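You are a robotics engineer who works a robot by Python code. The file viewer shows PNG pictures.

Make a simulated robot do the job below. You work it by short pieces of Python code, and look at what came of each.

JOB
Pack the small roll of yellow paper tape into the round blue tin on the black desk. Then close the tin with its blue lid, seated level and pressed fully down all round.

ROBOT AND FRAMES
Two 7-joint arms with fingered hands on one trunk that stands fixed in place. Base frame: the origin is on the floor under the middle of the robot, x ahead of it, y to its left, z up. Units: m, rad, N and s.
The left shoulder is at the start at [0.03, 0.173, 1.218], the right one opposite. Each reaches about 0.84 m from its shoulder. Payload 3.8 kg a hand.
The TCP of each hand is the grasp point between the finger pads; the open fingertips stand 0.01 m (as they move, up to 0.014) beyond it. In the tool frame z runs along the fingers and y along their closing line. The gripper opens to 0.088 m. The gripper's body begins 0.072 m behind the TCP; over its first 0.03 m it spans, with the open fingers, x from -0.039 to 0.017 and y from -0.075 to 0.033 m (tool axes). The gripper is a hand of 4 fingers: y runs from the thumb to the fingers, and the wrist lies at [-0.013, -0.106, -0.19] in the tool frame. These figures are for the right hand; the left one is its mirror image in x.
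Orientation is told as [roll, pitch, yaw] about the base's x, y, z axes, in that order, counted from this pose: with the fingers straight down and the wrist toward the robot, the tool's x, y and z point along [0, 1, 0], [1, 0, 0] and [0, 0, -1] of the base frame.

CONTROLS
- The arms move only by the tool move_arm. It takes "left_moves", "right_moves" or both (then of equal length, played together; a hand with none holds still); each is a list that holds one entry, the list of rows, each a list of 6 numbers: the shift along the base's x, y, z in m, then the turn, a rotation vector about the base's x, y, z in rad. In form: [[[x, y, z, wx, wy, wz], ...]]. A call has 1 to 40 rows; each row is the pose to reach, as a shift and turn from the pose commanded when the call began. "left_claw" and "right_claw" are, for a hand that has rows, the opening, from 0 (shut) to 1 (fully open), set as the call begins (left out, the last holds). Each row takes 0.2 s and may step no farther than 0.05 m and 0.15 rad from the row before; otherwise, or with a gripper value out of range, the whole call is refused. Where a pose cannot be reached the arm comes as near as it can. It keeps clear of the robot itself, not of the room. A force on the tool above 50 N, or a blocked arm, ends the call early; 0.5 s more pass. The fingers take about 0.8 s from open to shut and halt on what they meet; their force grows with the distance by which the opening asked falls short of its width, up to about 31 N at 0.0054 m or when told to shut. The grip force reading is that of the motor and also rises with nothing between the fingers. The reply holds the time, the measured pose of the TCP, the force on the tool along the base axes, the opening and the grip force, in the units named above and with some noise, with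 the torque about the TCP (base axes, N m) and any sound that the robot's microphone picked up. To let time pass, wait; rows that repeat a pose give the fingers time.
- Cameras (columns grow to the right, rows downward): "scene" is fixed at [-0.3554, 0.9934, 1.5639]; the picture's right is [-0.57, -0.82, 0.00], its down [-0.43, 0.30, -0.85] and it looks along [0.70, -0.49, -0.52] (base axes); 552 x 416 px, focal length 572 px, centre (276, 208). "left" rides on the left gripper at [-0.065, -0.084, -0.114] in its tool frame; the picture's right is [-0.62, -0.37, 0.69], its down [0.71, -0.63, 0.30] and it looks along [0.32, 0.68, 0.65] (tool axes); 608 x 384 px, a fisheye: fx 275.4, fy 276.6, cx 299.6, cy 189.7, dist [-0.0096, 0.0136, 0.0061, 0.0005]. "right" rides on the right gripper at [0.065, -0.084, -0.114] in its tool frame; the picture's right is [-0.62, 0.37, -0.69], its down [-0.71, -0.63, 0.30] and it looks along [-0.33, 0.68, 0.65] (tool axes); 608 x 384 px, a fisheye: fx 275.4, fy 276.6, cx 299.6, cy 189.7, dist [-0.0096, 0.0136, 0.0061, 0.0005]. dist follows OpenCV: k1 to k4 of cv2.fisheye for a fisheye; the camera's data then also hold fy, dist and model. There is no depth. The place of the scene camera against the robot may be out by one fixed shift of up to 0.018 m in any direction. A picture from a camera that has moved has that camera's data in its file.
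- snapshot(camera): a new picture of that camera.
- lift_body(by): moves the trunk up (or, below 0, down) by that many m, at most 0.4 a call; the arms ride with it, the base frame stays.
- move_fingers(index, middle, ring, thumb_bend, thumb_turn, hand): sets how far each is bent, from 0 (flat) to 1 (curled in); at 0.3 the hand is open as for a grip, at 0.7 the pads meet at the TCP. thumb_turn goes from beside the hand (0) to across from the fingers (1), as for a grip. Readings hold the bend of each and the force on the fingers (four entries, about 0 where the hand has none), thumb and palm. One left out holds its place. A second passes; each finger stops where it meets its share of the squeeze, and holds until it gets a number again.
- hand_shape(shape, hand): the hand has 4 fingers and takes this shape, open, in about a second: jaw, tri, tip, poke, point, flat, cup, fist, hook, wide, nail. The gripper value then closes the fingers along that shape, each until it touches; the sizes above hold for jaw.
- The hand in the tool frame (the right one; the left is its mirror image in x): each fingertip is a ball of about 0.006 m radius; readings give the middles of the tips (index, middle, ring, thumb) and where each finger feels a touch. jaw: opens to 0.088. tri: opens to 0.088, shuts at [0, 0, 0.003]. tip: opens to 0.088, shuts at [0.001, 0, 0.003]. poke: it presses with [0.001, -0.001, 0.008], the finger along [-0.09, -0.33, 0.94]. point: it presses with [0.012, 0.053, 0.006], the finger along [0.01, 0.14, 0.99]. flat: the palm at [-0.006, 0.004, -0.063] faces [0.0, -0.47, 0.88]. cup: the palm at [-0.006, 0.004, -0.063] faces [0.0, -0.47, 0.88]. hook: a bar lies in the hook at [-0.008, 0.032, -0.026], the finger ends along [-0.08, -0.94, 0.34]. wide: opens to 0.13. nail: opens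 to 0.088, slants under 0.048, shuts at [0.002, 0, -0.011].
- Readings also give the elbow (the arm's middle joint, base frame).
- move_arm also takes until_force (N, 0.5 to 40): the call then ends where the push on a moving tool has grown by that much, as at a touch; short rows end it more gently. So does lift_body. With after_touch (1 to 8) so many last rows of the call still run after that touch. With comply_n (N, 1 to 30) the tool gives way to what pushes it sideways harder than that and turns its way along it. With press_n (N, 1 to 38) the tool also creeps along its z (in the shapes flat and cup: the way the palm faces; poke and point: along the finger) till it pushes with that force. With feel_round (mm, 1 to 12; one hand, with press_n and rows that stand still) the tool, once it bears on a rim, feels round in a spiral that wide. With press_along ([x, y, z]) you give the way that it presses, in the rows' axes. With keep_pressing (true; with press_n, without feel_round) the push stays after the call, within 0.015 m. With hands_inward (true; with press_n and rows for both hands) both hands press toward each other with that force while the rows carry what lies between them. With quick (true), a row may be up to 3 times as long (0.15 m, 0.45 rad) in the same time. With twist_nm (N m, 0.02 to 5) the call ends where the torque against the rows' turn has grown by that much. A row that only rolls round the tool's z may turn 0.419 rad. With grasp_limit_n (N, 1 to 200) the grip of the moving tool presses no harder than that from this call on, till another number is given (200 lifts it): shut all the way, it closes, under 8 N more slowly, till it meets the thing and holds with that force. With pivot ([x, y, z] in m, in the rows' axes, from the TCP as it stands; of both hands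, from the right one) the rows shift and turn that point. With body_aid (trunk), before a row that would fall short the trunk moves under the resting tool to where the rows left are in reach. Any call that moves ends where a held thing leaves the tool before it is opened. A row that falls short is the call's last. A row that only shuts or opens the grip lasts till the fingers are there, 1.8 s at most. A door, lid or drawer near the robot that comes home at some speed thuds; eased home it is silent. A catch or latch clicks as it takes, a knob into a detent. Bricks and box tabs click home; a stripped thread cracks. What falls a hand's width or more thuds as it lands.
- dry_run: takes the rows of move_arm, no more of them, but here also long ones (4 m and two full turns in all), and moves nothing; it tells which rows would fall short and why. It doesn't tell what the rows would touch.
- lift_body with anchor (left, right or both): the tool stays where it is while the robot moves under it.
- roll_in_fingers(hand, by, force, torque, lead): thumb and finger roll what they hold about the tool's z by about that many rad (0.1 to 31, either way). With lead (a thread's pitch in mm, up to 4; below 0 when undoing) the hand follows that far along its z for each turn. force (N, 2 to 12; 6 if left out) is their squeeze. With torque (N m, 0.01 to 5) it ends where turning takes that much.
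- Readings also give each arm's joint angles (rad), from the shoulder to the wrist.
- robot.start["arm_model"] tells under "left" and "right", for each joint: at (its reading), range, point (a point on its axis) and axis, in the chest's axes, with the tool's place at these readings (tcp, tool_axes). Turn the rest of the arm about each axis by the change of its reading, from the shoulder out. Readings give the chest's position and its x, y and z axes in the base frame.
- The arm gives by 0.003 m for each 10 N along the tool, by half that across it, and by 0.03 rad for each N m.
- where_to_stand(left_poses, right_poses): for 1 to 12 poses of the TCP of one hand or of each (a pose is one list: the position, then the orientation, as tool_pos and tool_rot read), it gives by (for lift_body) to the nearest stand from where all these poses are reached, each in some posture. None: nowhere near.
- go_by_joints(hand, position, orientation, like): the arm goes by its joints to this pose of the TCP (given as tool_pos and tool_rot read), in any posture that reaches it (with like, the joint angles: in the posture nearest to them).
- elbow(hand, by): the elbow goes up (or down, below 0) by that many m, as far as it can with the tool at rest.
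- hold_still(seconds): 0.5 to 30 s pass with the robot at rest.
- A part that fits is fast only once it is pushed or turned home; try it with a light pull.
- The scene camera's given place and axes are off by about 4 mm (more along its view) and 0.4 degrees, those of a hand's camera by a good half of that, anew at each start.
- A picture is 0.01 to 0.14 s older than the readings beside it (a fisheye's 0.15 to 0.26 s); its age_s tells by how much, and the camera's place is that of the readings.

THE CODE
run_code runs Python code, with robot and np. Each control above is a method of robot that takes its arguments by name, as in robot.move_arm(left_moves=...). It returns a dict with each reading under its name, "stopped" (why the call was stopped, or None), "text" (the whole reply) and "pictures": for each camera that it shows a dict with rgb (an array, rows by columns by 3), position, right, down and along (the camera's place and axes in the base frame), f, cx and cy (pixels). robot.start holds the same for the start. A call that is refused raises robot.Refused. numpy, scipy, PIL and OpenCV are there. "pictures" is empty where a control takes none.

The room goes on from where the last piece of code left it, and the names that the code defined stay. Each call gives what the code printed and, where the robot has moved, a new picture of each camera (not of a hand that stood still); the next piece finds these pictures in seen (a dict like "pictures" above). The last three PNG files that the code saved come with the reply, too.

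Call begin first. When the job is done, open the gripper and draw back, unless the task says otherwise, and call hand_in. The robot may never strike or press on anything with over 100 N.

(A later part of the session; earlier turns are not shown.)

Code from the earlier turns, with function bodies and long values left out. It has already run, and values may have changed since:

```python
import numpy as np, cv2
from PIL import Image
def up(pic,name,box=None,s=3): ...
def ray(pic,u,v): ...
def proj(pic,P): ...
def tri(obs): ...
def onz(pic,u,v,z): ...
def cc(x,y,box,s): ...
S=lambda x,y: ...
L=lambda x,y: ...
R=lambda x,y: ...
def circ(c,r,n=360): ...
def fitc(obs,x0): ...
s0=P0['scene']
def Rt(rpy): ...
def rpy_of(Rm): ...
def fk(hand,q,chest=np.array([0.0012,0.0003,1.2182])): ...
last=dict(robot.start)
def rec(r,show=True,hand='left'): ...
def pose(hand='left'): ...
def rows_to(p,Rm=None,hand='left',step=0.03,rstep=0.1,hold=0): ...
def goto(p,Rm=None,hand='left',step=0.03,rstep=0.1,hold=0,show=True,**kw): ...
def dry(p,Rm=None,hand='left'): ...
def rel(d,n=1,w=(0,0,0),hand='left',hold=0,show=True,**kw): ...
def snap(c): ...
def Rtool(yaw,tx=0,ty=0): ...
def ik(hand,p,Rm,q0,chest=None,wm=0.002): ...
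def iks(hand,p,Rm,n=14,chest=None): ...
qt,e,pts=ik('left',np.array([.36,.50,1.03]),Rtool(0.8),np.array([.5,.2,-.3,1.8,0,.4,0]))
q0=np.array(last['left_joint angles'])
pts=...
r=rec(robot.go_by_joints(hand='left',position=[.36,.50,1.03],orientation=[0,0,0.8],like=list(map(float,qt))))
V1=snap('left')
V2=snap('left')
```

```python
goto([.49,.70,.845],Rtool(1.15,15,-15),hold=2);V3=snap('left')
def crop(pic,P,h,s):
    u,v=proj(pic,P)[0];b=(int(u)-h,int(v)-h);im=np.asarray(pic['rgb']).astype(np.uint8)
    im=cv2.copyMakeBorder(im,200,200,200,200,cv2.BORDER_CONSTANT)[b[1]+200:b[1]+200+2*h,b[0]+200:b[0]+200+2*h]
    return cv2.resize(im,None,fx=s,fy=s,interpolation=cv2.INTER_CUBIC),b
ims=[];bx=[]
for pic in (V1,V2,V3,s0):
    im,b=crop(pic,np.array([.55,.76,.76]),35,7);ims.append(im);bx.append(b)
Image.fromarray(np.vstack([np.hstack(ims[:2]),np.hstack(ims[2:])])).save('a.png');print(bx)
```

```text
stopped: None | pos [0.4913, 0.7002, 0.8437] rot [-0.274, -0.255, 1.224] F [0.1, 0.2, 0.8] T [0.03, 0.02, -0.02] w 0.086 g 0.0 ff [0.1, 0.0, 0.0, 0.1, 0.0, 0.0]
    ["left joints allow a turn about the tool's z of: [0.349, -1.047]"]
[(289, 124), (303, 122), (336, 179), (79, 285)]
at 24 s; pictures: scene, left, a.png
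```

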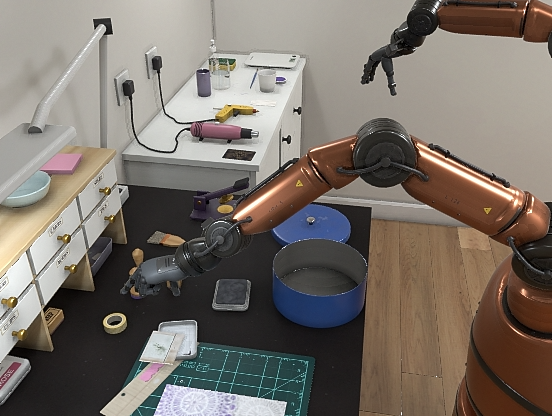

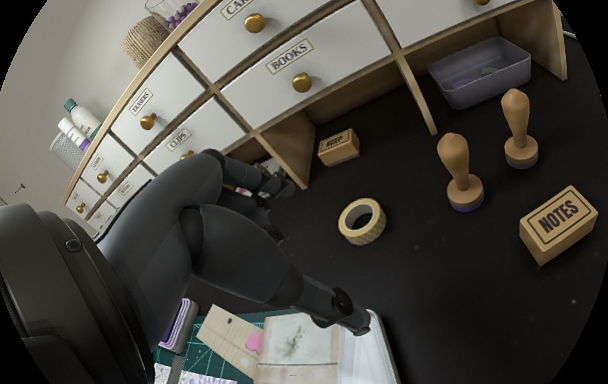

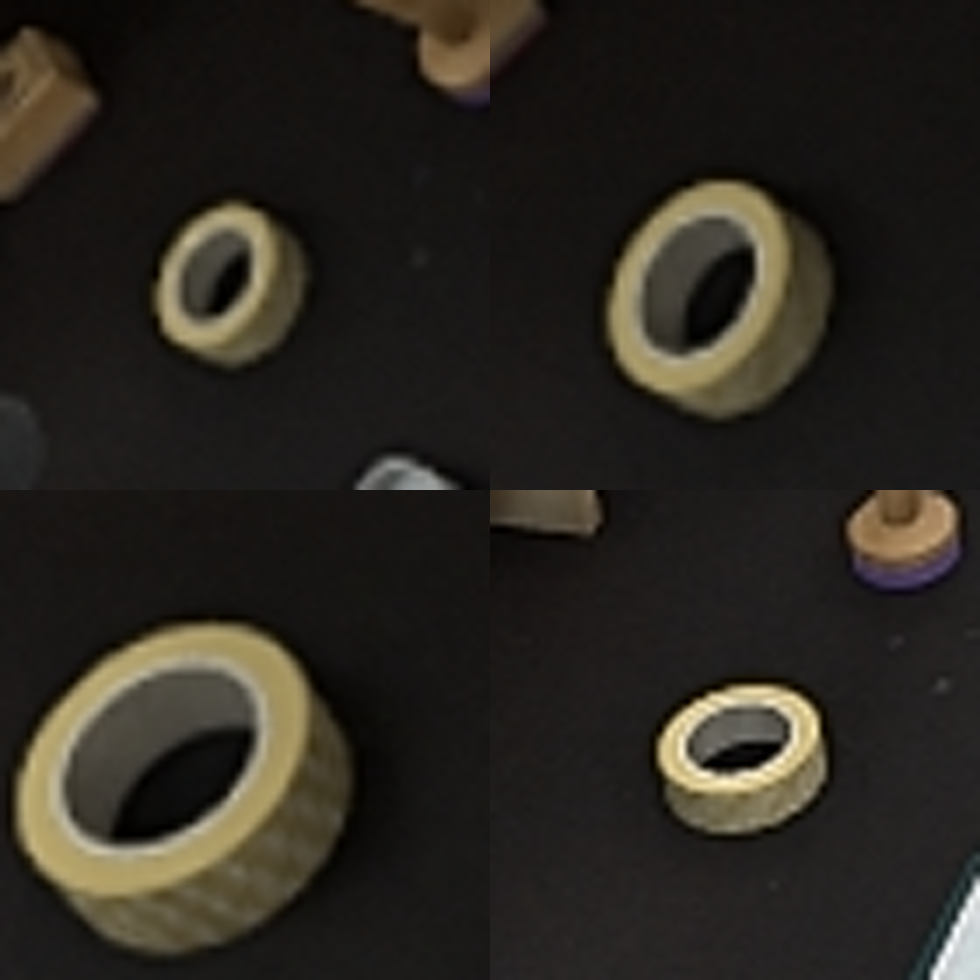

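```python
pics=[V1,V2,V3,s0];off=[(0,0),(490,0),(0,490),(490,490)]
O=lambda i,x,y:(pics[i],)+cc(x-off[i][0],y-off[i][1],bx[i],7)
c=[O(0,216,276),O(1,699,285),O(2,163,756),O(3,740,738)]
print(tri(c),tri(c[:3]))
zt=tri(c[:3])[0][2];ct=tri(c[:3])[0]
for nm,ps in dict(outer=[(15,812),(110,897),(310,712),(215,620),(100,663),(240,840)],inner=[(63,790),(120,845),(260,715),(200,667)]).items():
    print(nm,[round(float(np.linalg.norm(onz(*O(2,*p),zt)[:2]-onz(*c[2],zt)[:2])),4) for p in ps])
cc3=onz(*c[2],zt)
for z in (.74,.743,.746,.749): print(z,[round(float(np.linalg.norm(onz(*O(2,*p),z)[:2]-cc3[:2])),4) for p in [(170,953),(280,905),(350,795)]])
print('stamp top',tri([(V2,371,94),(V3,452,140)]),'knob books',tri([(V2,259.5,93),(V3,302,83)]),'knob cards',tri([(V2,215,67),(V3,254,23)]))
print('leg',tri([(V2,283,164),(V3,305,189)]),'leg2',tri([(V2,356,88),(V3,434,134)]))
print('card corner',tri([(V2,350,218),(V3,313,314)]),tri([(V2,307,255),(V3,264,317)]))
```

```text
(array([0.5399, 0.7626, 0.769 ]), [0.00010508768090230259, 0.0012566043486226576, 0.0008978758061727137, 0.0014117609366660845]) (array([0.5367, 0.7557, 0.7755]), [0.0004923531338427486, 0.0007312309826271295, 0.00032093752145114516])
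outer [0.0219, 0.0211, 0.0206, 0.022, 0.0223, 0.02]
inner [0.0147, 0.0136, 0.0138, 0.0142]
0.74 [0.0167, 0.0015, 0.019]
0.743 [0.016, 0.0041, 0.018]
0.746 [0.0157, 0.0066, 0.0174]
0.749 [0.0159, 0.0092, 0.0171]
stamp top (array([0.5974, 0.6779, 0.8246]), [0.002052800491231596, 0.0020528004912315654]) knob books (array([0.5922, 0.807 , 0.8834]), [0.0012943302000208178, 0.0012943302000207712]) knob cards (array([0.5915, 0.8073, 0.9531]), [0.001140995132297381, 0.0011409951322974047])
leg (array([0.5429, 0.8783, 0.7602]), [0.0006345347580723397, 0.0006345347580725845]) leg2 (array([0.6822, 0.7719, 0.7422]), [0.0008679480917169146, 0.0008679480917167276])
card corner (array([0.4591, 0.671 , 0.8325]), [0.005233384554507638, 0.005233384554507654]) (array([0.4112, 0.7647, 0.7715]), [0.0013353364086905748, 0.0013353364086907903])
at 24 s; pictures: none, as the robot has not moved
```

```python
ct=np.array([.539,.761,.77])
Rg=Rtool(1.25,11,-19)
yh=Rg[:,1].copy();yh[2]=0;yh/=np.linalg.norm(yh)
pg=ct-0.018*yh;pg[2]=0.764
print(Rg,pg)
q,e,pts=ik('left',pg,Rg,np.array(last['left_joint angles']));print(q,e,pts[3],pts[5],'cam',pg+Rg@[-.065,-.084,-.114])
dry(pg,Rg)
goto(pg+[0,0,.04],Rg,step=0.015,hold=3,left_claw=0.25);V4=snap('left');S4=snap('scene')
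print(last['left_fingertips'],last['left_joint angles'],last['chest position'])
def tips(hand='left'):
    p,Rm=pose(hand);return p+np.array(last[hand+'_fingertips'])@Rm.T
def draw(pic,name,polys=(),pts=(),box=None,s=3):
    im=np.asarray(pic['rgb']).astype(np.uint8)
    if box is None: box=(0,0,im.shape[1],im.shape[0])
    im=cv2.resize(im[box[1]:box[3],box[0]:box[2]],None,fx=s,fy=s,interpolation=cv2.INTER_CUBIC).copy()
    T=lambda P:((proj(pic,P)-np.array(box[:2])+.5)*s-.5)
    for P in polys:
        for u,v in T(P): cv2.circle(im,(int(round(u)),int(round(v))),1,(255,0,0),-1)
    for P in pts:
        for u,v in T(P): cv2.drawMarker(im,(int(round(u)),int(round(v))),(0,255,0),cv2.MARKER_CROSS,10)
    if name: Image.fromarray(im).save(name)
    return im
draw(V4,'a.png',[circ(ct,.022,40),circ(ct,.0145,30)],[tips()],(240,150,480,350),4)
draw(S4,'b.png',[circ(ct,.022,40)],[tips()],(60,230,240,370),5)
```

```text
[[-0.8973  0.2506  0.3634]
 [ 0.2981  0.9511  0.0803]
 [-0.3256  0.1804 -0.9281]] [0.5344 0.7436 0.764 ]
[ 0.7859  1.1753 -0.266   0.6029 -0.3194  0.2366  0.8291] 1.1645635305625842e-05 [0.2438 0.4175 1.0185] [0.4276 0.6313 0.917 ] cam [0.5303 0.6352 0.8758]
every row is in reach
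left fingertips at the last pose, as now bent (base frame): [[0.547, 0.791, 0.772], [0.513, 0.74, 0.799], [0.497, 0.741, 0.8], [0.522, 0.697, 0.755]]
stopped: None | pos [0.5345, 0.7447, 0.8053] rot [-0.336, -0.181, 1.312] F [-0.1, -0.3, 0.2] T [-0.01, -0.01, 0.01] w 0.0167 g 0.1 ff [0.0, 0.0, 0.0, 0.1, 0.1, 0.0]
    ["left joints allow a turn about the tool's z of: [0.698, -0.349]"]
[[-0.0006, 0.0159, 0.0036], [0.007, -0.0033, -0.0392], [0.0215, -0.0062, -0.0471], [-0.0001, -0.016, 0.0034]] [0.759, 1.079, -0.272, 0.668, -0.291, 0.269, 0.792] [0.0012, -0.0, 1.0087]
at 26 s; pictures: scene, left, a.png, b.png
```

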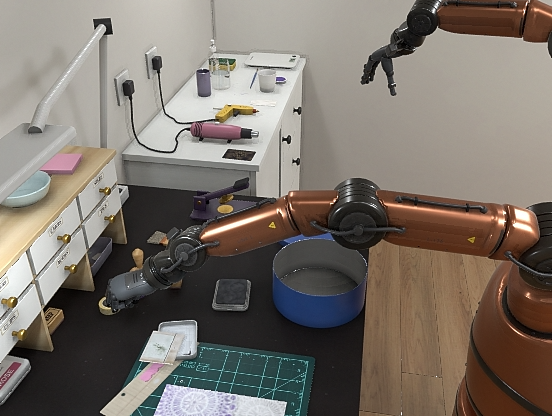

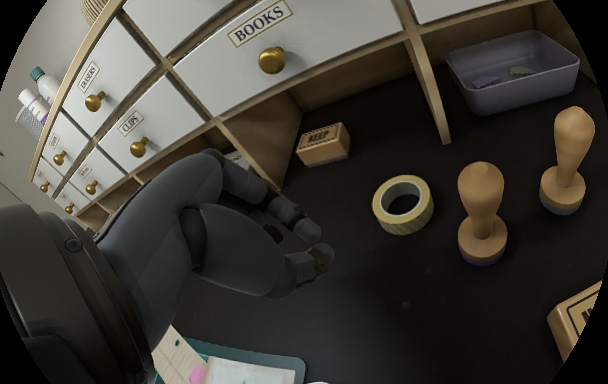

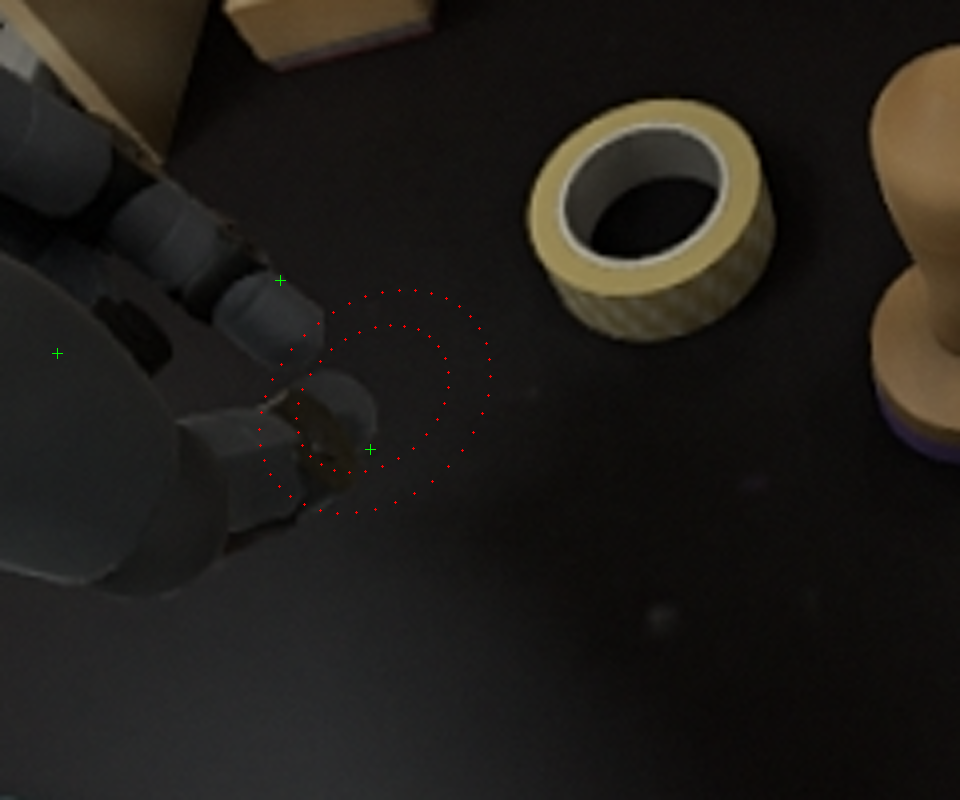

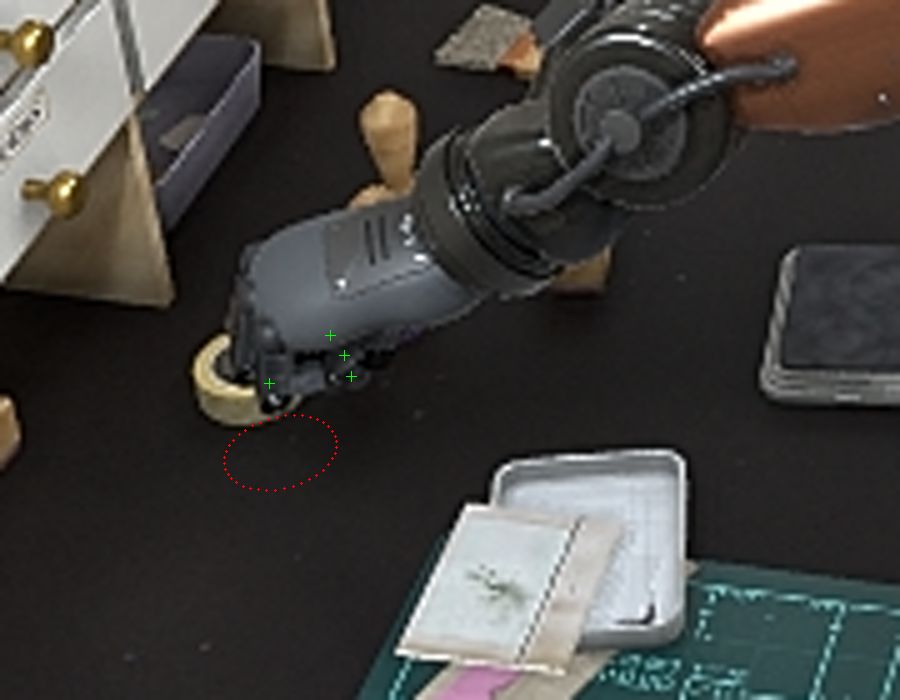

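```python
print('new tape from V4',onz(V4,*cc(643,195,(240,150),4),.77))
goto([.50,.70,.86],Rtool(1.0,15,-15),step=0.015,hold=3);V5=snap('left');S5=snap('scene')
print(last['left_fingertips'],last['left_gripper_width'])
c2=onz(V4,*cc(643,195,(240,150),4),.77)
pics=[V4,V5,S5,s0];ims=[];bx=[]
for pic in pics:
    im,b=crop(pic,c2,35,7);ims.append(im);bx.append(b)
Image.fromarray(np.vstack([np.hstack(ims[:2]),np.hstack(ims[2:])])).save('a.png');print(bx)
draw(V5,'b.png',[],[tips()],(240,150,480,350),4)
d=np.abs(S5['rgb'].astype(float)-s0['rgb']).clip(0,85)*3
up(d,'c.png',(0,150,400,416),3)
```

```text
new tape from V4 [0.5959 0.7475 0.77  ]
stopped: None | pos [0.5003, 0.6998, 0.8593] rot [-0.271, -0.256, 1.071] F [0.1, -0.5, -0.3] T [0.0, 0.03, 0.04] w 0.0186 g 0.0 ff [0.0, 0.0, 0.0, 0.0, 0.0, 0.0]
    ["left joints allow a turn about the tool's z of: [0.175, -1.222]"]
[[-0.0001, 0.0173, 0.0037], [0.007, -0.0033, -0.0392], [0.0215, -0.0062, -0.0471], [0.0001, -0.0169, 0.0022]] 0.0186
[(365, 163), (352, 159), (76, 267), (76, 267)]
at 28 s; pictures: scene, left, a.png, b.png, c.png
```

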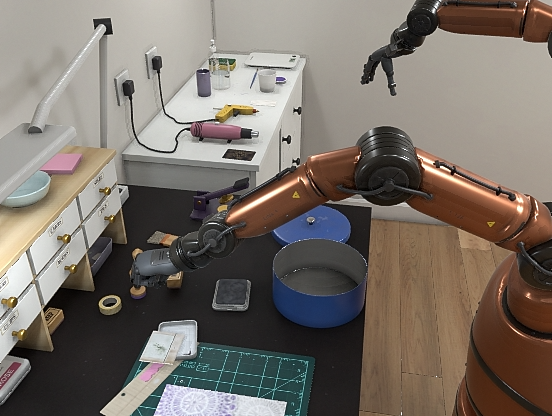

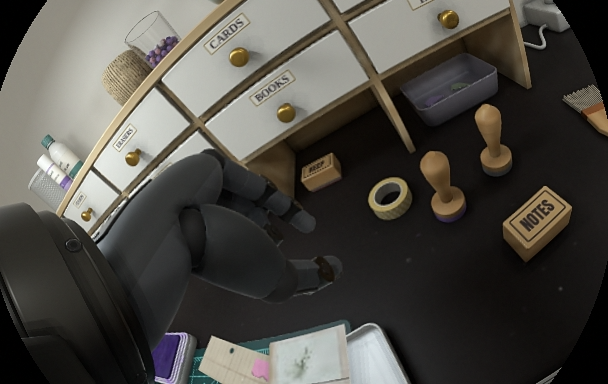

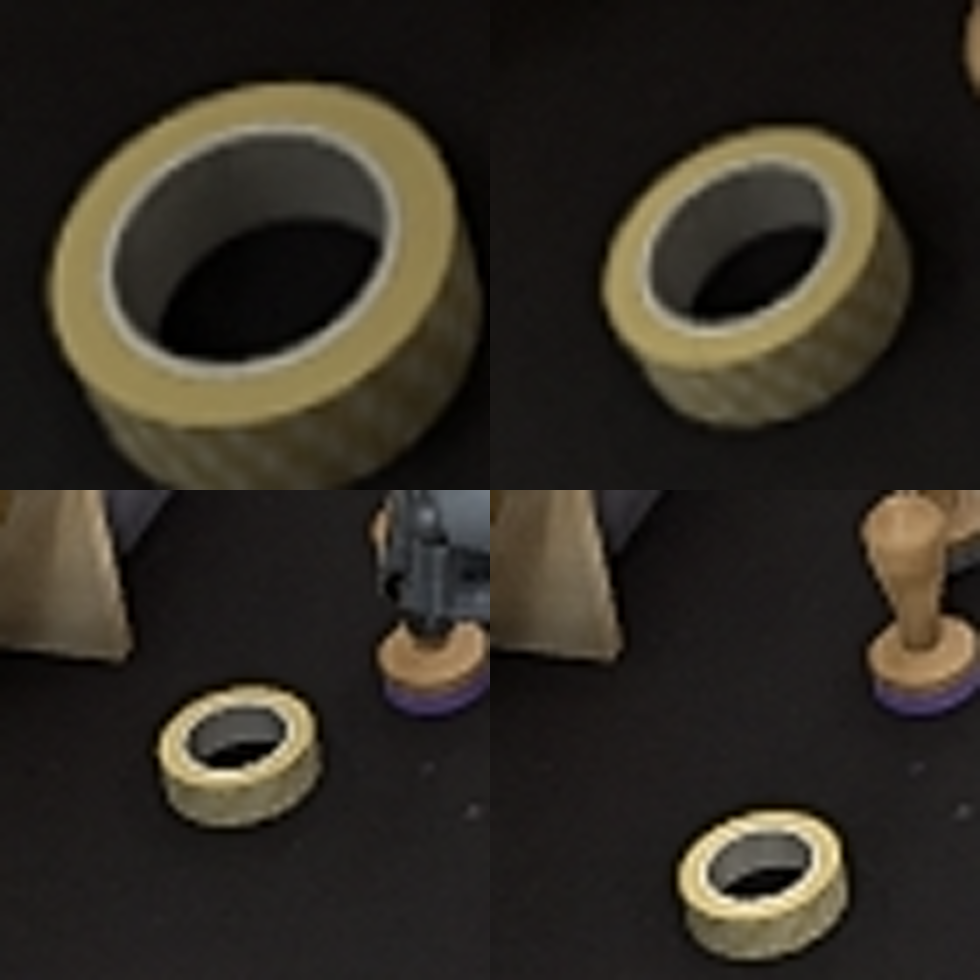

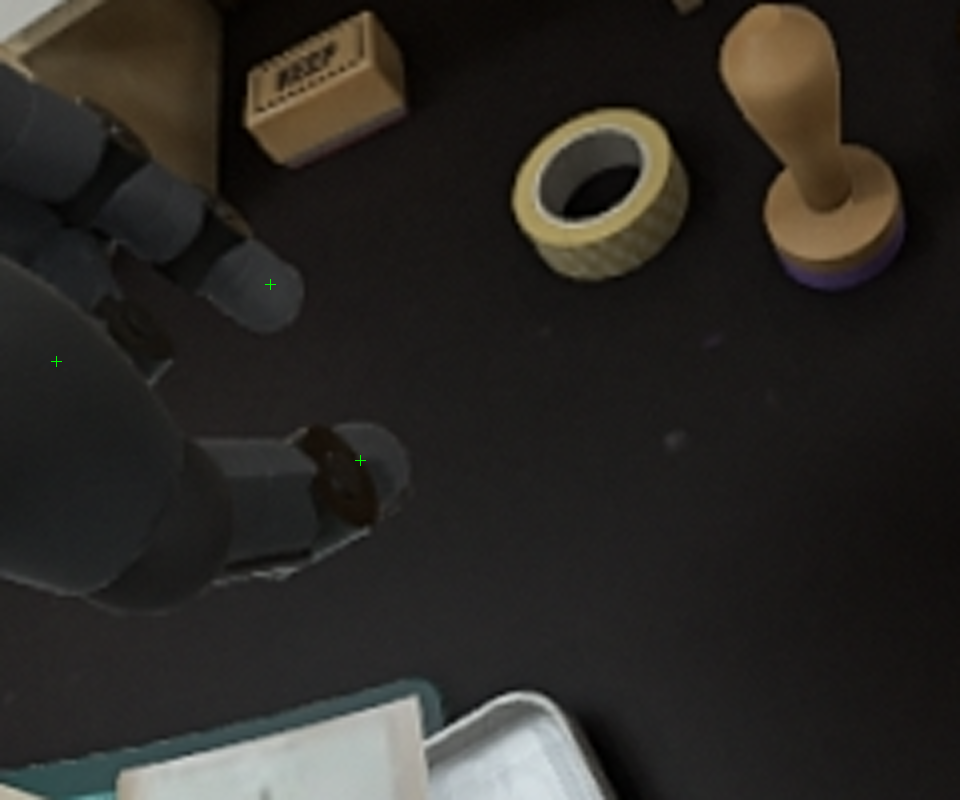

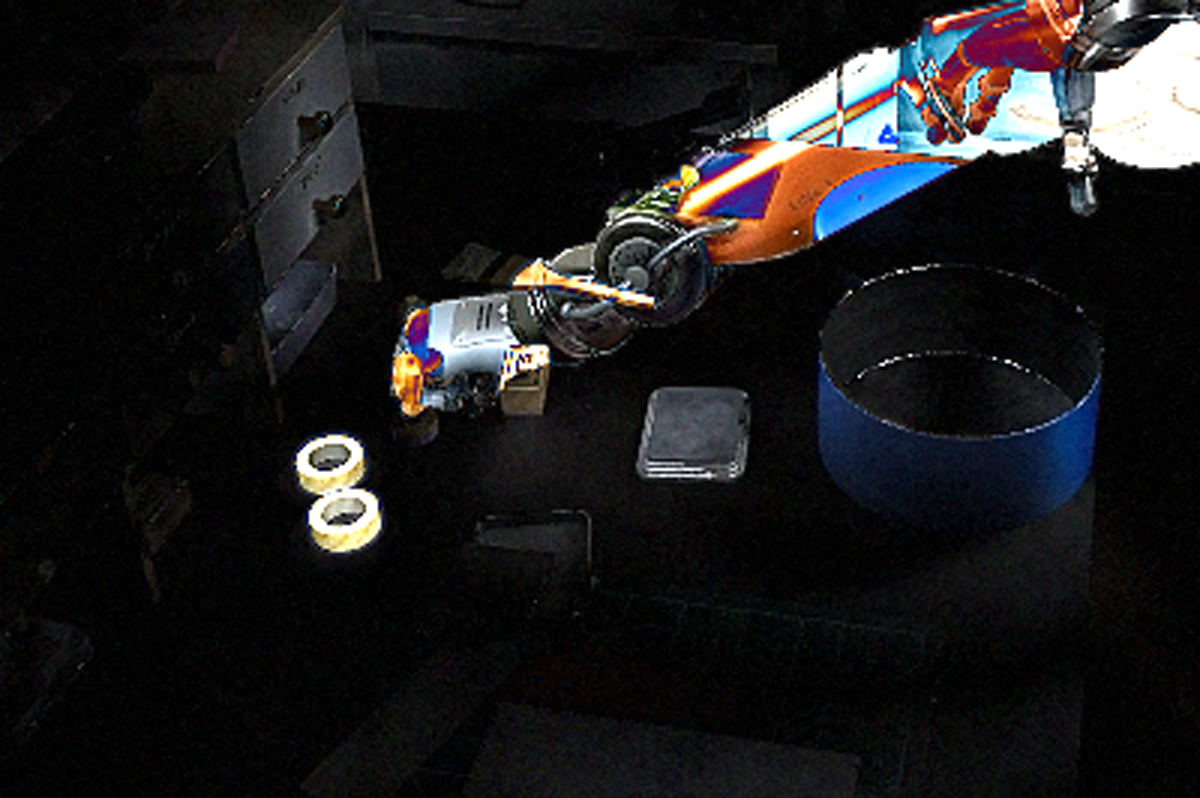

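```python
c=[O(0,252,252),O(1,741,244),O(2,237,737)]
print(tri(c),tri(c[:2]))
for z in (.765,.77,.775): print(z,[onz(*o,z) for o in c])
print('stamp top',tri([(V2,371,94),(V3,452,140),(V4,481,176),(V5,434,163)]))
print('stamp2 top',tri([(V2,399,51),(V3,515,98),(V5,488,113)]))
r=rec(robot.hand_shape(shape='poke',hand='left'));robot.hold_still(seconds=0.7);r=rec(robot.hold_still(seconds=0.5));print(r['left_fingertips'],r['left_bend'])
for tx,ty in ((25,-10),(30,-10),(35,0),(35,-10)):
    for yaw in (0.8,0.95):
        Rm=Rtool(yaw,tx,ty);p=np.array([.597,.746,.762])-Rm@np.array(r['left_fingertips'][0])
        q,e,pts=ik('left',p,Rm,np.array(last['left_joint angles']),chest=[.001,0,.997]);print(tx,ty,yaw,np.round(q,2),round(e,4),'thumb',p+Rm@np.array(r['left_fingertips'][3]),'cam',p+Rm@[-.065,-.084,-.114],'wrist',pts[5])
```

```text
(array([0.5985, 0.7498, 0.7685]), [0.0019411878271207333, 0.0003194899464134917, 0.0019666870956048027]) (array([0.5914, 0.74  , 0.7797]), [2.3385060302177413e-05, 2.338506030222915e-05])
0.765 [array([0.5982, 0.751 , 0.765 ]), array([0.6009, 0.7525, 0.765 ]), array([0.6055, 0.7493, 0.765 ])]
0.77 [array([0.5959, 0.7472, 0.77  ]), array([0.5977, 0.7482, 0.77  ]), array([0.5995, 0.7508, 0.77  ])]
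0.775 [array([0.5936, 0.7435, 0.775 ]), array([0.5945, 0.744 , 0.775 ]), array([0.5934, 0.7523, 0.775 ])]
stamp top (array([0.6056, 0.6854, 0.8144]), [0.001799378109526332, 0.0025654099401620665, 0.0006673768092090062, 0.0012860951825930127])
stamp2 top (array([0.6644, 0.6531, 0.8149]), [0.0015411556409150352, 0.0018008244864660666, 0.0010813397830581534])
stopped: None | pos [0.5003, 0.6998, 0.859] rot [-0.272, -0.255, 1.073] F [-0.1, 0.0, 0.7] T [0.01, 0.01, -0.01] w 0.0001 g 0.1 ff [0.1, 0.1, 0.1, 0.1, 0.0, 0.0]
stopped: None | pos [0.5003, 0.6998, 0.859] rot [-0.272, -0.253, 1.073] F [0.2, 0.9, -0.5] T [0.01, -0.04, 0.02] w 0.0001 g 0.0 ff [0.1, 0.1, 0.0, 0.0, 0.0, 0.0]
[[-0.0019, -0.0001, 0.0019], [0.0073, -0.0024, -0.0404], [0.0212, -0.0059, -0.0464], [-0.0055, -0.0042, -0.0339]] [0.71, 0.93, 0.95, 1.0, 1.0]
25 -10 0.8 [ 0.9   1.39  0.46  0.23 -0.5   0.19 -0.03] 0.0133 thumb [0.5826 0.7337 0.7929] cam [0.5458 0.6214 0.8415] wrist [0.4389 0.6315 0.8844]
25 -10 0.95 [ 0.77  1.4  -0.42  0.23 -0.01  0.17  0.4 ] 0.0098 thumb [0.5846 0.7317 0.7929] cam [0.565  0.6152 0.8415] wrist [0.4567 0.6151 0.8847]
30 -10 0.8 [ 0.92  1.42  0.58  0.23 -0.66  0.1   0.02] 0.0067 thumb [0.581  0.7316 0.7911] cam [0.5433 0.6161 0.8305] wrist [0.438  0.6287 0.8703]
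30 -10 0.95 [ 0.73  1.45 -0.91  0.24  0.67  0.09  0.2 ] 0.0036 thumb [0.5833 0.7294 0.7911] cam [0.5633 0.6095 0.8305] wrist [0.4576 0.6103 0.8705]
35 0 0.8 [ 0.81  1.41 -0.18  0.27 -0.11 -0.05  0.04] 0.0006 thumb [0.5829 0.7264 0.789 ] cam [0.5481 0.605  0.8088] wrist [0.4492 0.6146 0.8584]
35 0 0.95 [ 0.8   1.42  0.06  0.26  1.1  -0.22 -1.35] 0.0008 thumb [0.586  0.7245 0.789 ] cam [0.5697 0.5993 0.8088] wrist [0.4701 0.594  0.8584]
35 -10 0.8 [ 0.88  1.42  0.16  0.25 -1.17 -0.06  0.93] 0.0017 thumb [0.5795 0.7297 0.7892] cam [0.5415 0.6114 0.8191] wrist [0.4368 0.625  0.8544]
35 -10 0.95 [ 0.81  1.38 -0.05  0.35  0.73 -0.17 -0.71] 0.0001 thumb [0.5822 0.7272 0.7892] cam [0.5623 0.6046 0.8191] wrist [0.4573 0.604  0.8545]
at 30 s; pictures: scene, left
```

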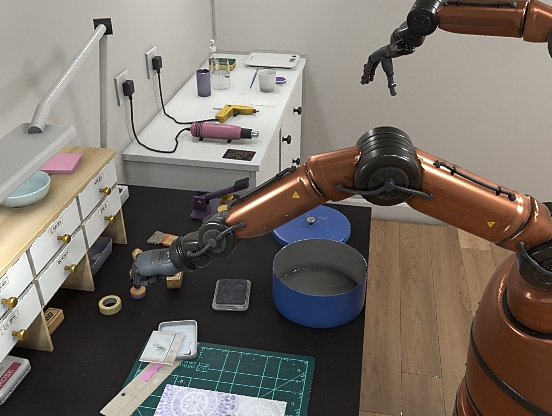

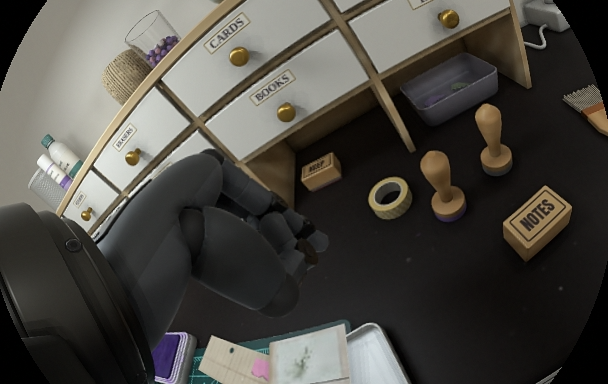

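```python
r=rec(robot.hand_shape(shape='point',hand='left'));robot.hold_still(seconds=0.7);r=rec(robot.hold_still(seconds=0.5));print(r['left_fingertips'],r['left_bend'])
V6=snap('left');S6=snap('scene')
def on_toolx(pic,u,v,x=0.,hand='left'):
    p,Rm=pose(hand);o,d=ray(pic,u,v);o=Rm.T@(o-p);d=Rm.T@d;t=(x-o[0])/d[0];return o+t*d,t
print(on_toolx(V6,281,296,-.002))
draw(V6,'a.png',[],[tips()],(150,110,450,350),4)
draw(S6,'b.png',[],[tips()],(90,220,240,330),7)
for tx,ty in ((10,0),(13,0),(16,0),(13,-8)):
    for yaw in (0.75,0.9):
        Rm=Rtool(yaw,tx,ty);p=np.array([.597,.748,.763])-Rm@np.array(r['left_fingertips'][0])
        q,e,pts=ik('left',p,Rm,np.array(last['left_joint angles']),chest=[.001,0,.997]);print(tx,ty,yaw,np.round(q,2),round(e,4),'thumb',p+Rm@np.array(r['left_fingertips'][3]),'cam',p+Rm@[-.065,-.084,-.114],'wrist',pts[5])
```

```text
stopped: None | pos [0.5003, 0.6998, 0.8591] rot [-0.272, -0.255, 1.073] F [-0.4, -0.4, 0.2] T [0.01, 0.01, -0.02] w 0.0001 g 0.1 ff [0.0, 0.0, 0.1, 0.0, 0.0, 0.1]
stopped: None | pos [0.5003, 0.6999, 0.859] rot [-0.272, -0.253, 1.073] F [0.2, 0.3, 0.7] T [0.02, -0.02, -0.02] w 0.0001 g 0.0 ff [0.0, 0.1, 0.1, 0.0, 0.0, 0.1]
[[-0.0115, 0.0487, 0.0017], [0.008, -0.0064, -0.0479], [0.0211, -0.0078, -0.0532], [-0.0142, 0.0262, -0.0228]] [0.29, 1.0, 1.0, 0.99, 0.87]
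(array([-0.002 , -0.0404, -0.0454]), np.float64(0.10343461132538709))
10 0 0.75 [ 0.86  1.31  0.15  0.24 -0.32  0.51 -0.09] 0.0028 thumb [0.5795 0.728  0.7832] cam [0.5231 0.6061 0.8539] wrist [0.4426 0.6363 0.9239]
10 0 0.9 [ 0.8   1.29  0.03  0.3  -0.51  0.5   0.29] 0.0003 thumb [0.5827 0.7256 0.7832] cam [0.5452 0.5966 0.8539] wrist [0.4625 0.6173 0.9247]
13 0 0.75 [ 0.82  1.23 -0.1   0.44 -0.    0.34 -0.18] 0.0001 thumb [0.5788 0.7273 0.7818] cam [0.5198 0.603  0.8459] wrist [0.4388 0.6335 0.9149]
13 0 0.9 [ 0.77  1.2  -0.11  0.53 -0.5   0.32  0.43] 0.0 thumb [0.5821 0.7248 0.7818] cam [0.5424 0.5931 0.8459] wrist [0.4577 0.6112 0.9148]
16 0 0.75 [ 0.81  1.18 -0.14  0.58  0.14  0.2  -0.29] 0.0 thumb [0.5781 0.7267 0.7803] cam [0.5168 0.6002 0.8376] wrist [0.4332 0.6283 0.9045]
16 0 0.9 [ 0.74  1.17 -0.2   0.64 -0.61  0.19  0.61] 0.0 thumb [0.5815 0.7241 0.7803] cam [0.5398 0.5898 0.8376] wrist [0.4529 0.6052 0.9045]
13 -8 0.75 [ 0.87  1.29 -0.05  0.32  0.23  0.43 -0.33] 0.0002 thumb [0.577  0.7293 0.782 ] cam [0.5116 0.6118 0.8525] wrist [0.4244 0.6486 0.91  ]
13 -8 0.9 [ 0.8   1.19 -0.13  0.55 -0.09  0.27  0.14] 0.0 thumb [0.58   0.7265 0.782 ] cam [0.5329 0.6006 0.8525] wrist [0.4413 0.6242 0.91  ]
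at 33 s; pictures: scene, a.png, b.png
```

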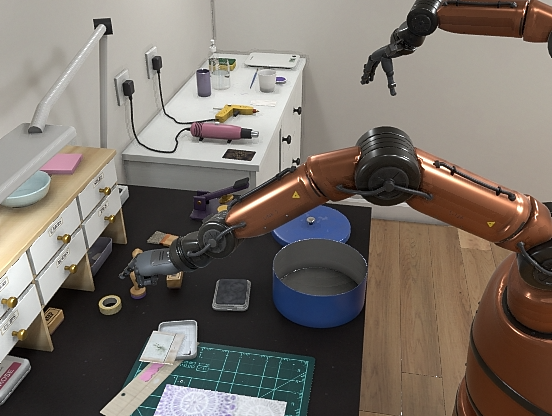

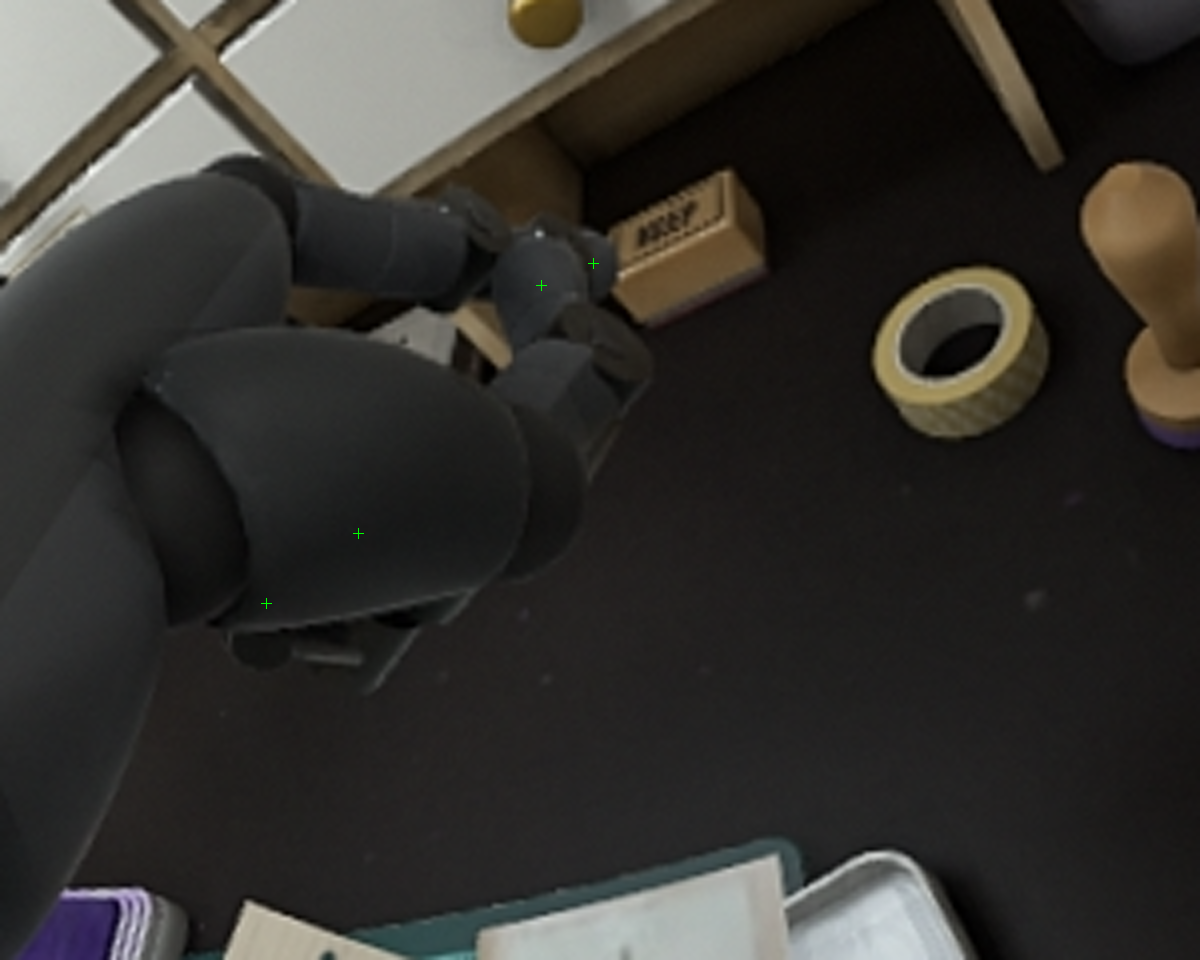

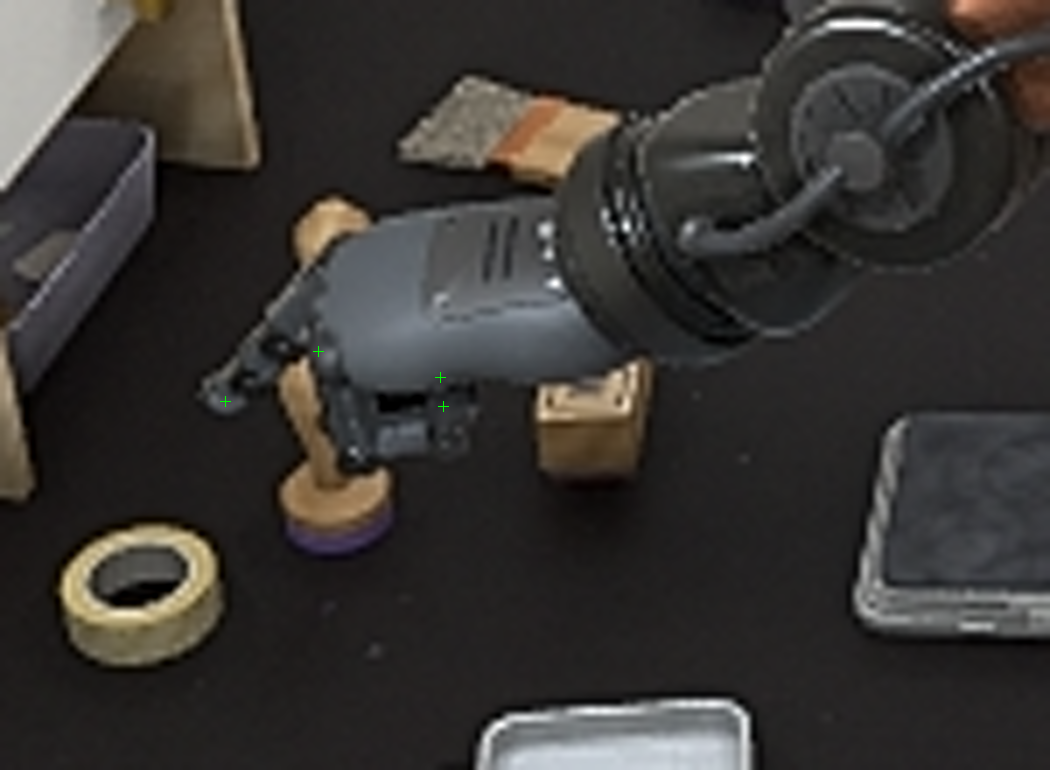

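```python
print('thumb IP',on_toolx(V6,302,196,-.012),on_toolx(V6,285,236,-.006))
def ortho(pic,z,x0,x1,y0,y1,res=0.0005,grid=0.05):
    xs=np.arange(x1,x0,-res);ys=np.arange(y1,y0,-res)
    X,Y=np.meshgrid(xs,ys,indexing='ij');uv=proj(pic,np.c_[X.ravel(),Y.ravel(),np.full(X.size,z)]).astype(np.float32)
    im=cv2.remap(np.asarray(pic['rgb']).astype(np.uint8),uv[:,0].reshape(X.shape),uv[:,1].reshape(X.shape),cv2.INTER_CUBIC)
    if grid:
        for x in np.arange(np.ceil(x0/grid)*grid,x1,grid):
            r=int(round((x1-x)/res));cv2.line(im,(0,r),(im.shape[1],r),(0,140,0),1);cv2.putText(im,'x%.2f'%x,(2,r-3),0,.4,(0,255,0))
        for y in np.arange(np.ceil(y0/grid)*grid,y1,grid):
            r=int(round((y1-y)/res));cv2.line(im,(r,0),(r,im.shape[0]),(0,140,0),1);cv2.putText(im,'y%.2f'%y,(r+2,12),0,.4,(0,255,0))
    return im
Image.fromarray(np.hstack([ortho(V2,.765,.36,.72,.52,.84),ortho(S6,.765,.36,.72,.52,.84)])).save('a.png')
```

```text
thumb IP (array([-0.012 ,  0.0218, -0.0094]), np.float64(0.15853371397460012)) (array([-0.006 , -0.0102, -0.0326]), np.float64(0.12531837255706604))
at 33 s; pictures: a.png
```

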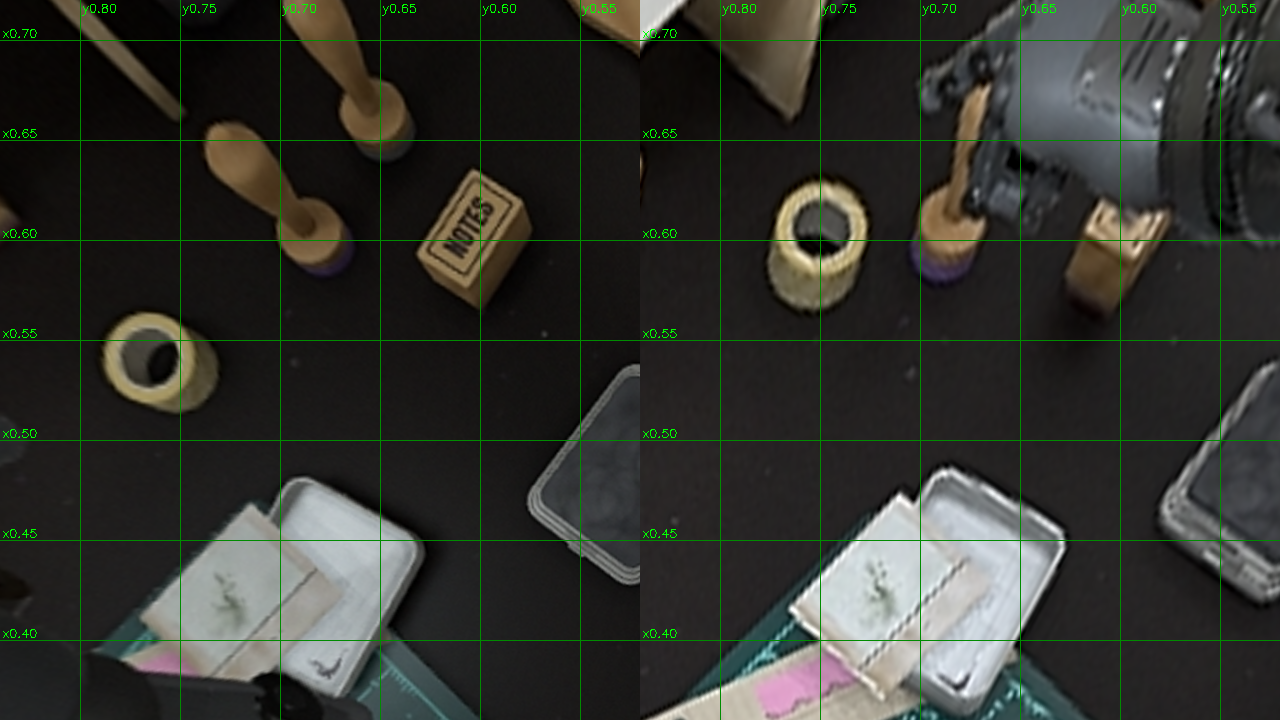

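```python
rec(robot.hand_shape(shape='poke',hand='left'))
r=rec(robot.move_fingers(index=0.3,hand='left'));robot.hold_still(seconds=0.5)
r=rec(robot.lift_body(by=-0.012,anchor='both'));print(r['left_fingertips'],r['left_bend'],r['chest position'])
def tip_to(pt,Rm,**kw):
    return goto(np.array(pt)-Rm@np.array(last['left_fingertips'][0]),Rm,**kw)
Rv=Rtool(0.8,0,0)
tip_to([.545,.70,.79],Rv,step=0.015,hold=3);print(tips())
V7=snap('left');draw(V7,'a.png',[],[tips()],(150,110,450,350),4)
```

```text
stopped: None | pos [0.5003, 0.6998, 0.859] rot [-0.272, -0.255, 1.073] F [-1.2, -0.4, 0.5] T [-0.02, 0.0, 0.01] w 0.0001 g 0.1 ff [0.0, 0.0, 0.1, 0.1, 0.1, 0.0]
stopped: None | pos [0.5003, 0.6999, 0.859] rot [-0.272, -0.255, 1.073] F [0.6, -0.1, -0.1] T [-0.03, 0.0, -0.05] w 0.0438 g 0.0 ff [0.0, 0.0, 0.1, 0.1, 0.0, 0.0]
stopped: None | pos [0.5003, 0.6999, 0.86] rot [-0.272, -0.254, 1.071] F [-1.0, -0.3, 0.4] T [-0.02, 0.01, -0.02] w 0.0448 g 0.1 ff [0.0, 0.0, 0.0, 0.1, 0.0, 0.0]
[[-0.0047, 0.0465, 0.0024], [0.007, -0.0028, -0.0385], [0.0206, -0.006, -0.0462], [-0.0075, -0.0005, -0.034]] [0.32, 0.93, 0.95, 1.0, 0.98] [0.0013, 0.0009, 0.9973]
stopped: None | pos [0.5075, 0.6702, 0.7925] rot [0.006, 0.002, 0.797] F [-0.1, -0.2, 1.0] T [0.03, 0.03, 0.02] w 0.0454 g 0.0 ff [0.1, 0.0, 0.1, 0.1, 0.1, 0.0]
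    ["left joints allow a turn about the tool's z of: [0.698, -0.873]"]
[[0.5436 0.7    0.7889]
 [0.5008 0.673  0.831 ]
 [0.4888 0.6802 0.8388]
 [0.5127 0.6645 0.8265]]
at 39 s; pictures: scene, left, a.png
```

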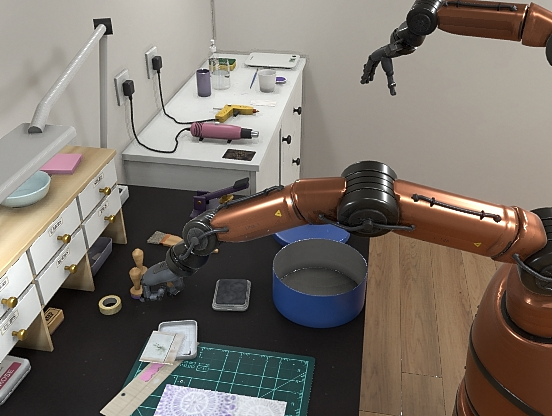

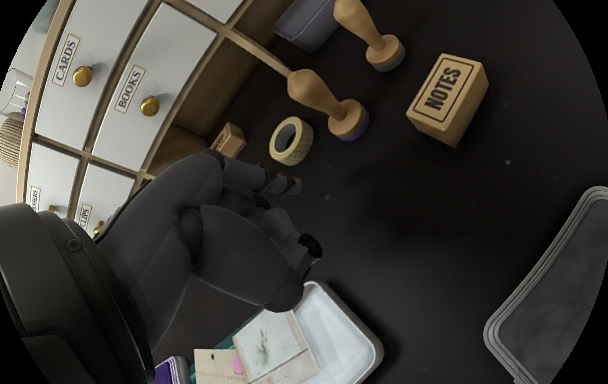

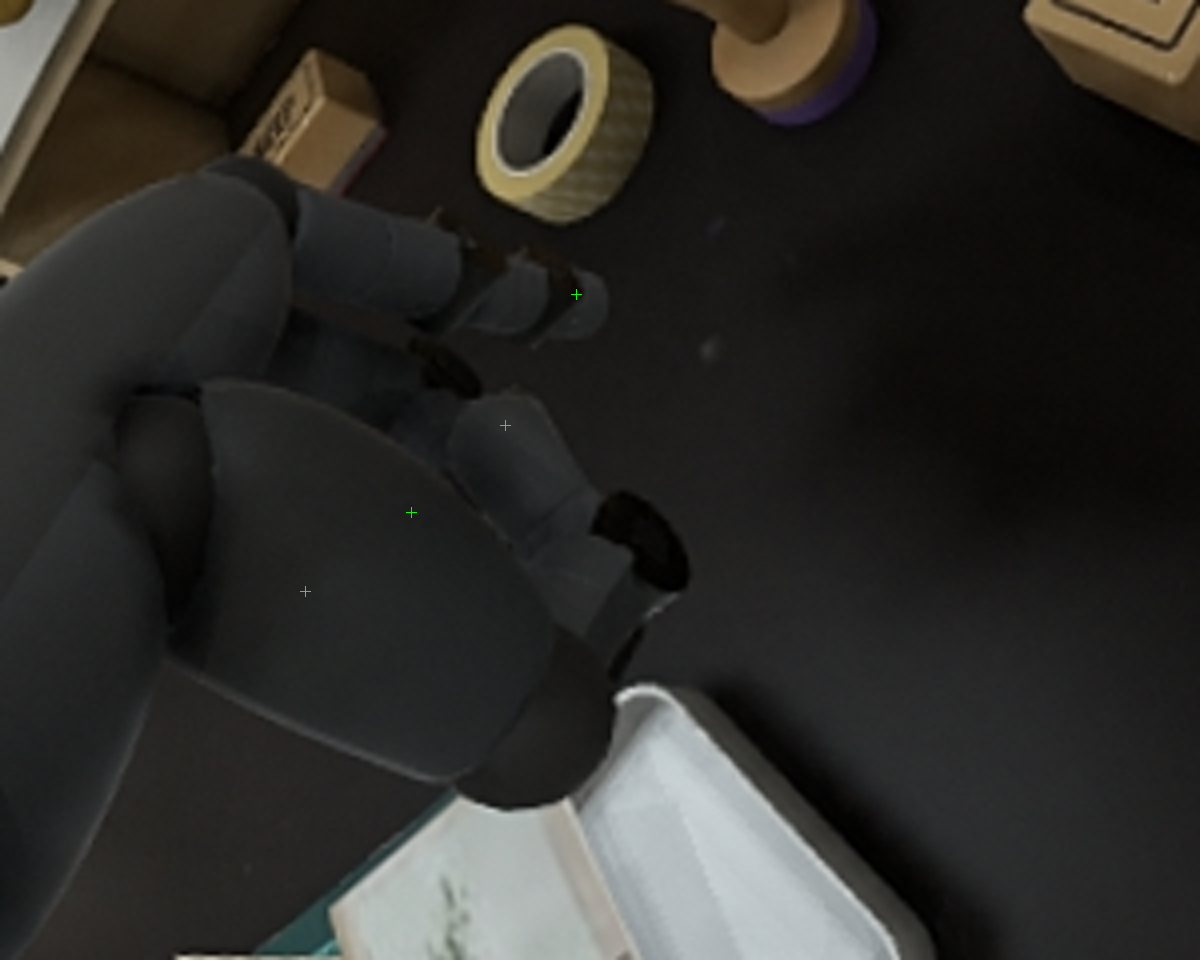

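```python
r=rel([0,0,-.042],n=21,until_force=2.0);print(tips(),r['left_fingertips'])
print([ (k,v) for k,v in r.items() if 'touch' in k])
V8=snap('left')
r=rel([0,0,.035],n=4,hold=2);print(tips())
print('thumb IP',on_toolx(V7,310,245,-.005))
```

```text
stopped: stopped in row 20 (left hand): the force on the tool changed by as much as was asked; the commanded pose now lies on the row's line, as far along as the tool got | pos [0.5097, 0.6691, 0.757] rot [0.006, 0.0, 0.797] F [0.3, 0.1, -0.5] T [0.01, 0.02, -0.01] w 0.0489 g 0.0 ff [0.1, 0.0, 0.0, 0.0, 0.0, 0.0]
    ["left joints allow a turn about the tool's z of: [0.698, -0.873]", "stopped in row 20 (left hand): the force on the tool changed by as much as was asked; the commanded pose now lies on the row's line, as far along as the tool got"]
[[0.5497 0.7034 0.7561]
 [0.5029 0.6718 0.7955]
 [0.491  0.679  0.8033]
 [0.5149 0.6634 0.791 ]] [[-0.0047, 0.0525, 0.0009], [0.007, -0.0028, -0.0385], [0.0206, -0.006, -0.0462], [-0.0075, -0.0005, -0.034]]
[]
stopped: None | pos [0.51, 0.6693, 0.7916] rot [0.004, 0.002, 0.797] F [-0.1, 0.2, 0.4] T [0.01, 0.0, -0.01] w 0.0469 g 0.1 ff [0.0, 0.0, 0.0, 0.1, 0.0, 0.0]
    ["left joints allow a turn about the tool's z of: [0.698, -0.873]"]
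[[0.5484 0.7012 0.7893]
 [0.5032 0.6721 0.8301]
 [0.4913 0.6793 0.8379]
 [0.5152 0.6637 0.8256]]
thumb IP (array([-0.005 , -0.0158, -0.0193]), np.float64(0.1304478749038257))
at 45 s; pictures: scene
```

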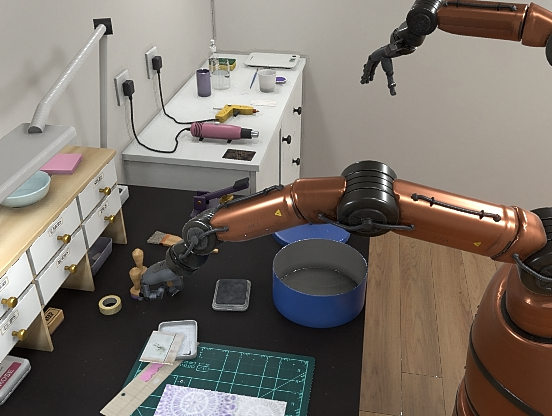

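```python
o7=(V7,)+cc(540,110,(150,110),4)
for z in (.765,.768): print(z,onz(*o7,z),[onz(*o,z) for o in c])
print(tri([o7]+c[:2]))
Rp=Rtool(0.87,15,0)
ctp=np.array([.598,.750,.759])
pt=ctp-Rp@np.array(last['left_fingertips'][0])
print(ik('left',pt,Rp,np.array(last['left_joint angles']))[:2])
dry(pt,Rp)
```

```text
0.765 [0.6003 0.7532 0.765 ] [array([0.5982, 0.751 , 0.765 ]), array([0.6009, 0.7525, 0.765 ]), array([0.6055, 0.7493, 0.765 ])]
0.768 [0.598  0.7492 0.768 ] [array([0.5968, 0.7487, 0.768 ]), array([0.599 , 0.7499, 0.768 ]), array([0.6019, 0.7502, 0.768 ])]
(array([0.5969, 0.7478, 0.7696]), [0.0004543850831364985, 0.0008015085157909676, 0.000914352733798565])
(array([ 0.7675,  1.1951, -0.132 ,  0.5799, -0.5264,  0.2317,  0.4543]), np.float64(1.4710079902258063e-05))
every row is in reach
left fingertips at the last pose, as now bent (base frame): [[0.596, 0.75, 0.76], [0.547, 0.711, 0.786], [0.533, 0.716, 0.792], [0.56, 0.704, 0.782]]
at 45 s; pictures: scene
```

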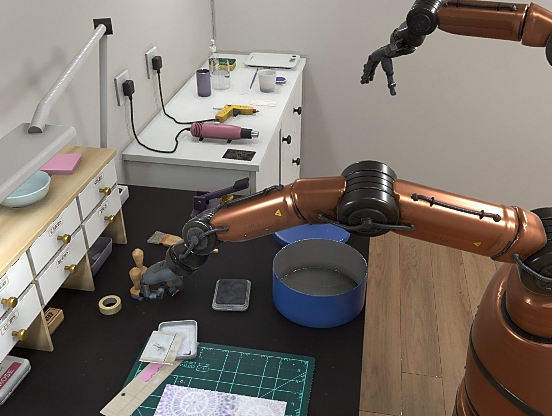

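```python
tip_to([.598,.750,.786],Rp,step=0.008,rstep=0.04,hold=3);print(tips())
V9=snap('left');S9=snap('scene')
ct=np.array([.598,.750,.767])
draw(V9,'a.png',[circ(ct,.022,40),circ(ct,.0145,30)],[tips()],(220,110,440,290),5)
draw(S9,'b.png',[circ(ct,.022,40)],[tips()],(70,230,220,340),7)
```

```text
stopped: None | pos [0.5608, 0.7147, 0.7755] rot [-0.005, -0.263, 0.873] F [-0.3, -0.1, -0.9] T [-0.01, 0.0, 0.01] w 0.0472 g 0.0 ff [0.0, 0.0, 0.0, 0.0, 0.0, 0.1]
    ["left joints allow a turn about the tool's z of: [0.175, -0.524]"]
[[0.596  0.7486 0.7863]
 [0.5471 0.7096 0.8119]
 [0.5334 0.7145 0.8185]
 [0.5604 0.7028 0.8082]]
at 48 s; pictures: scene, left, a.png, b.png
```

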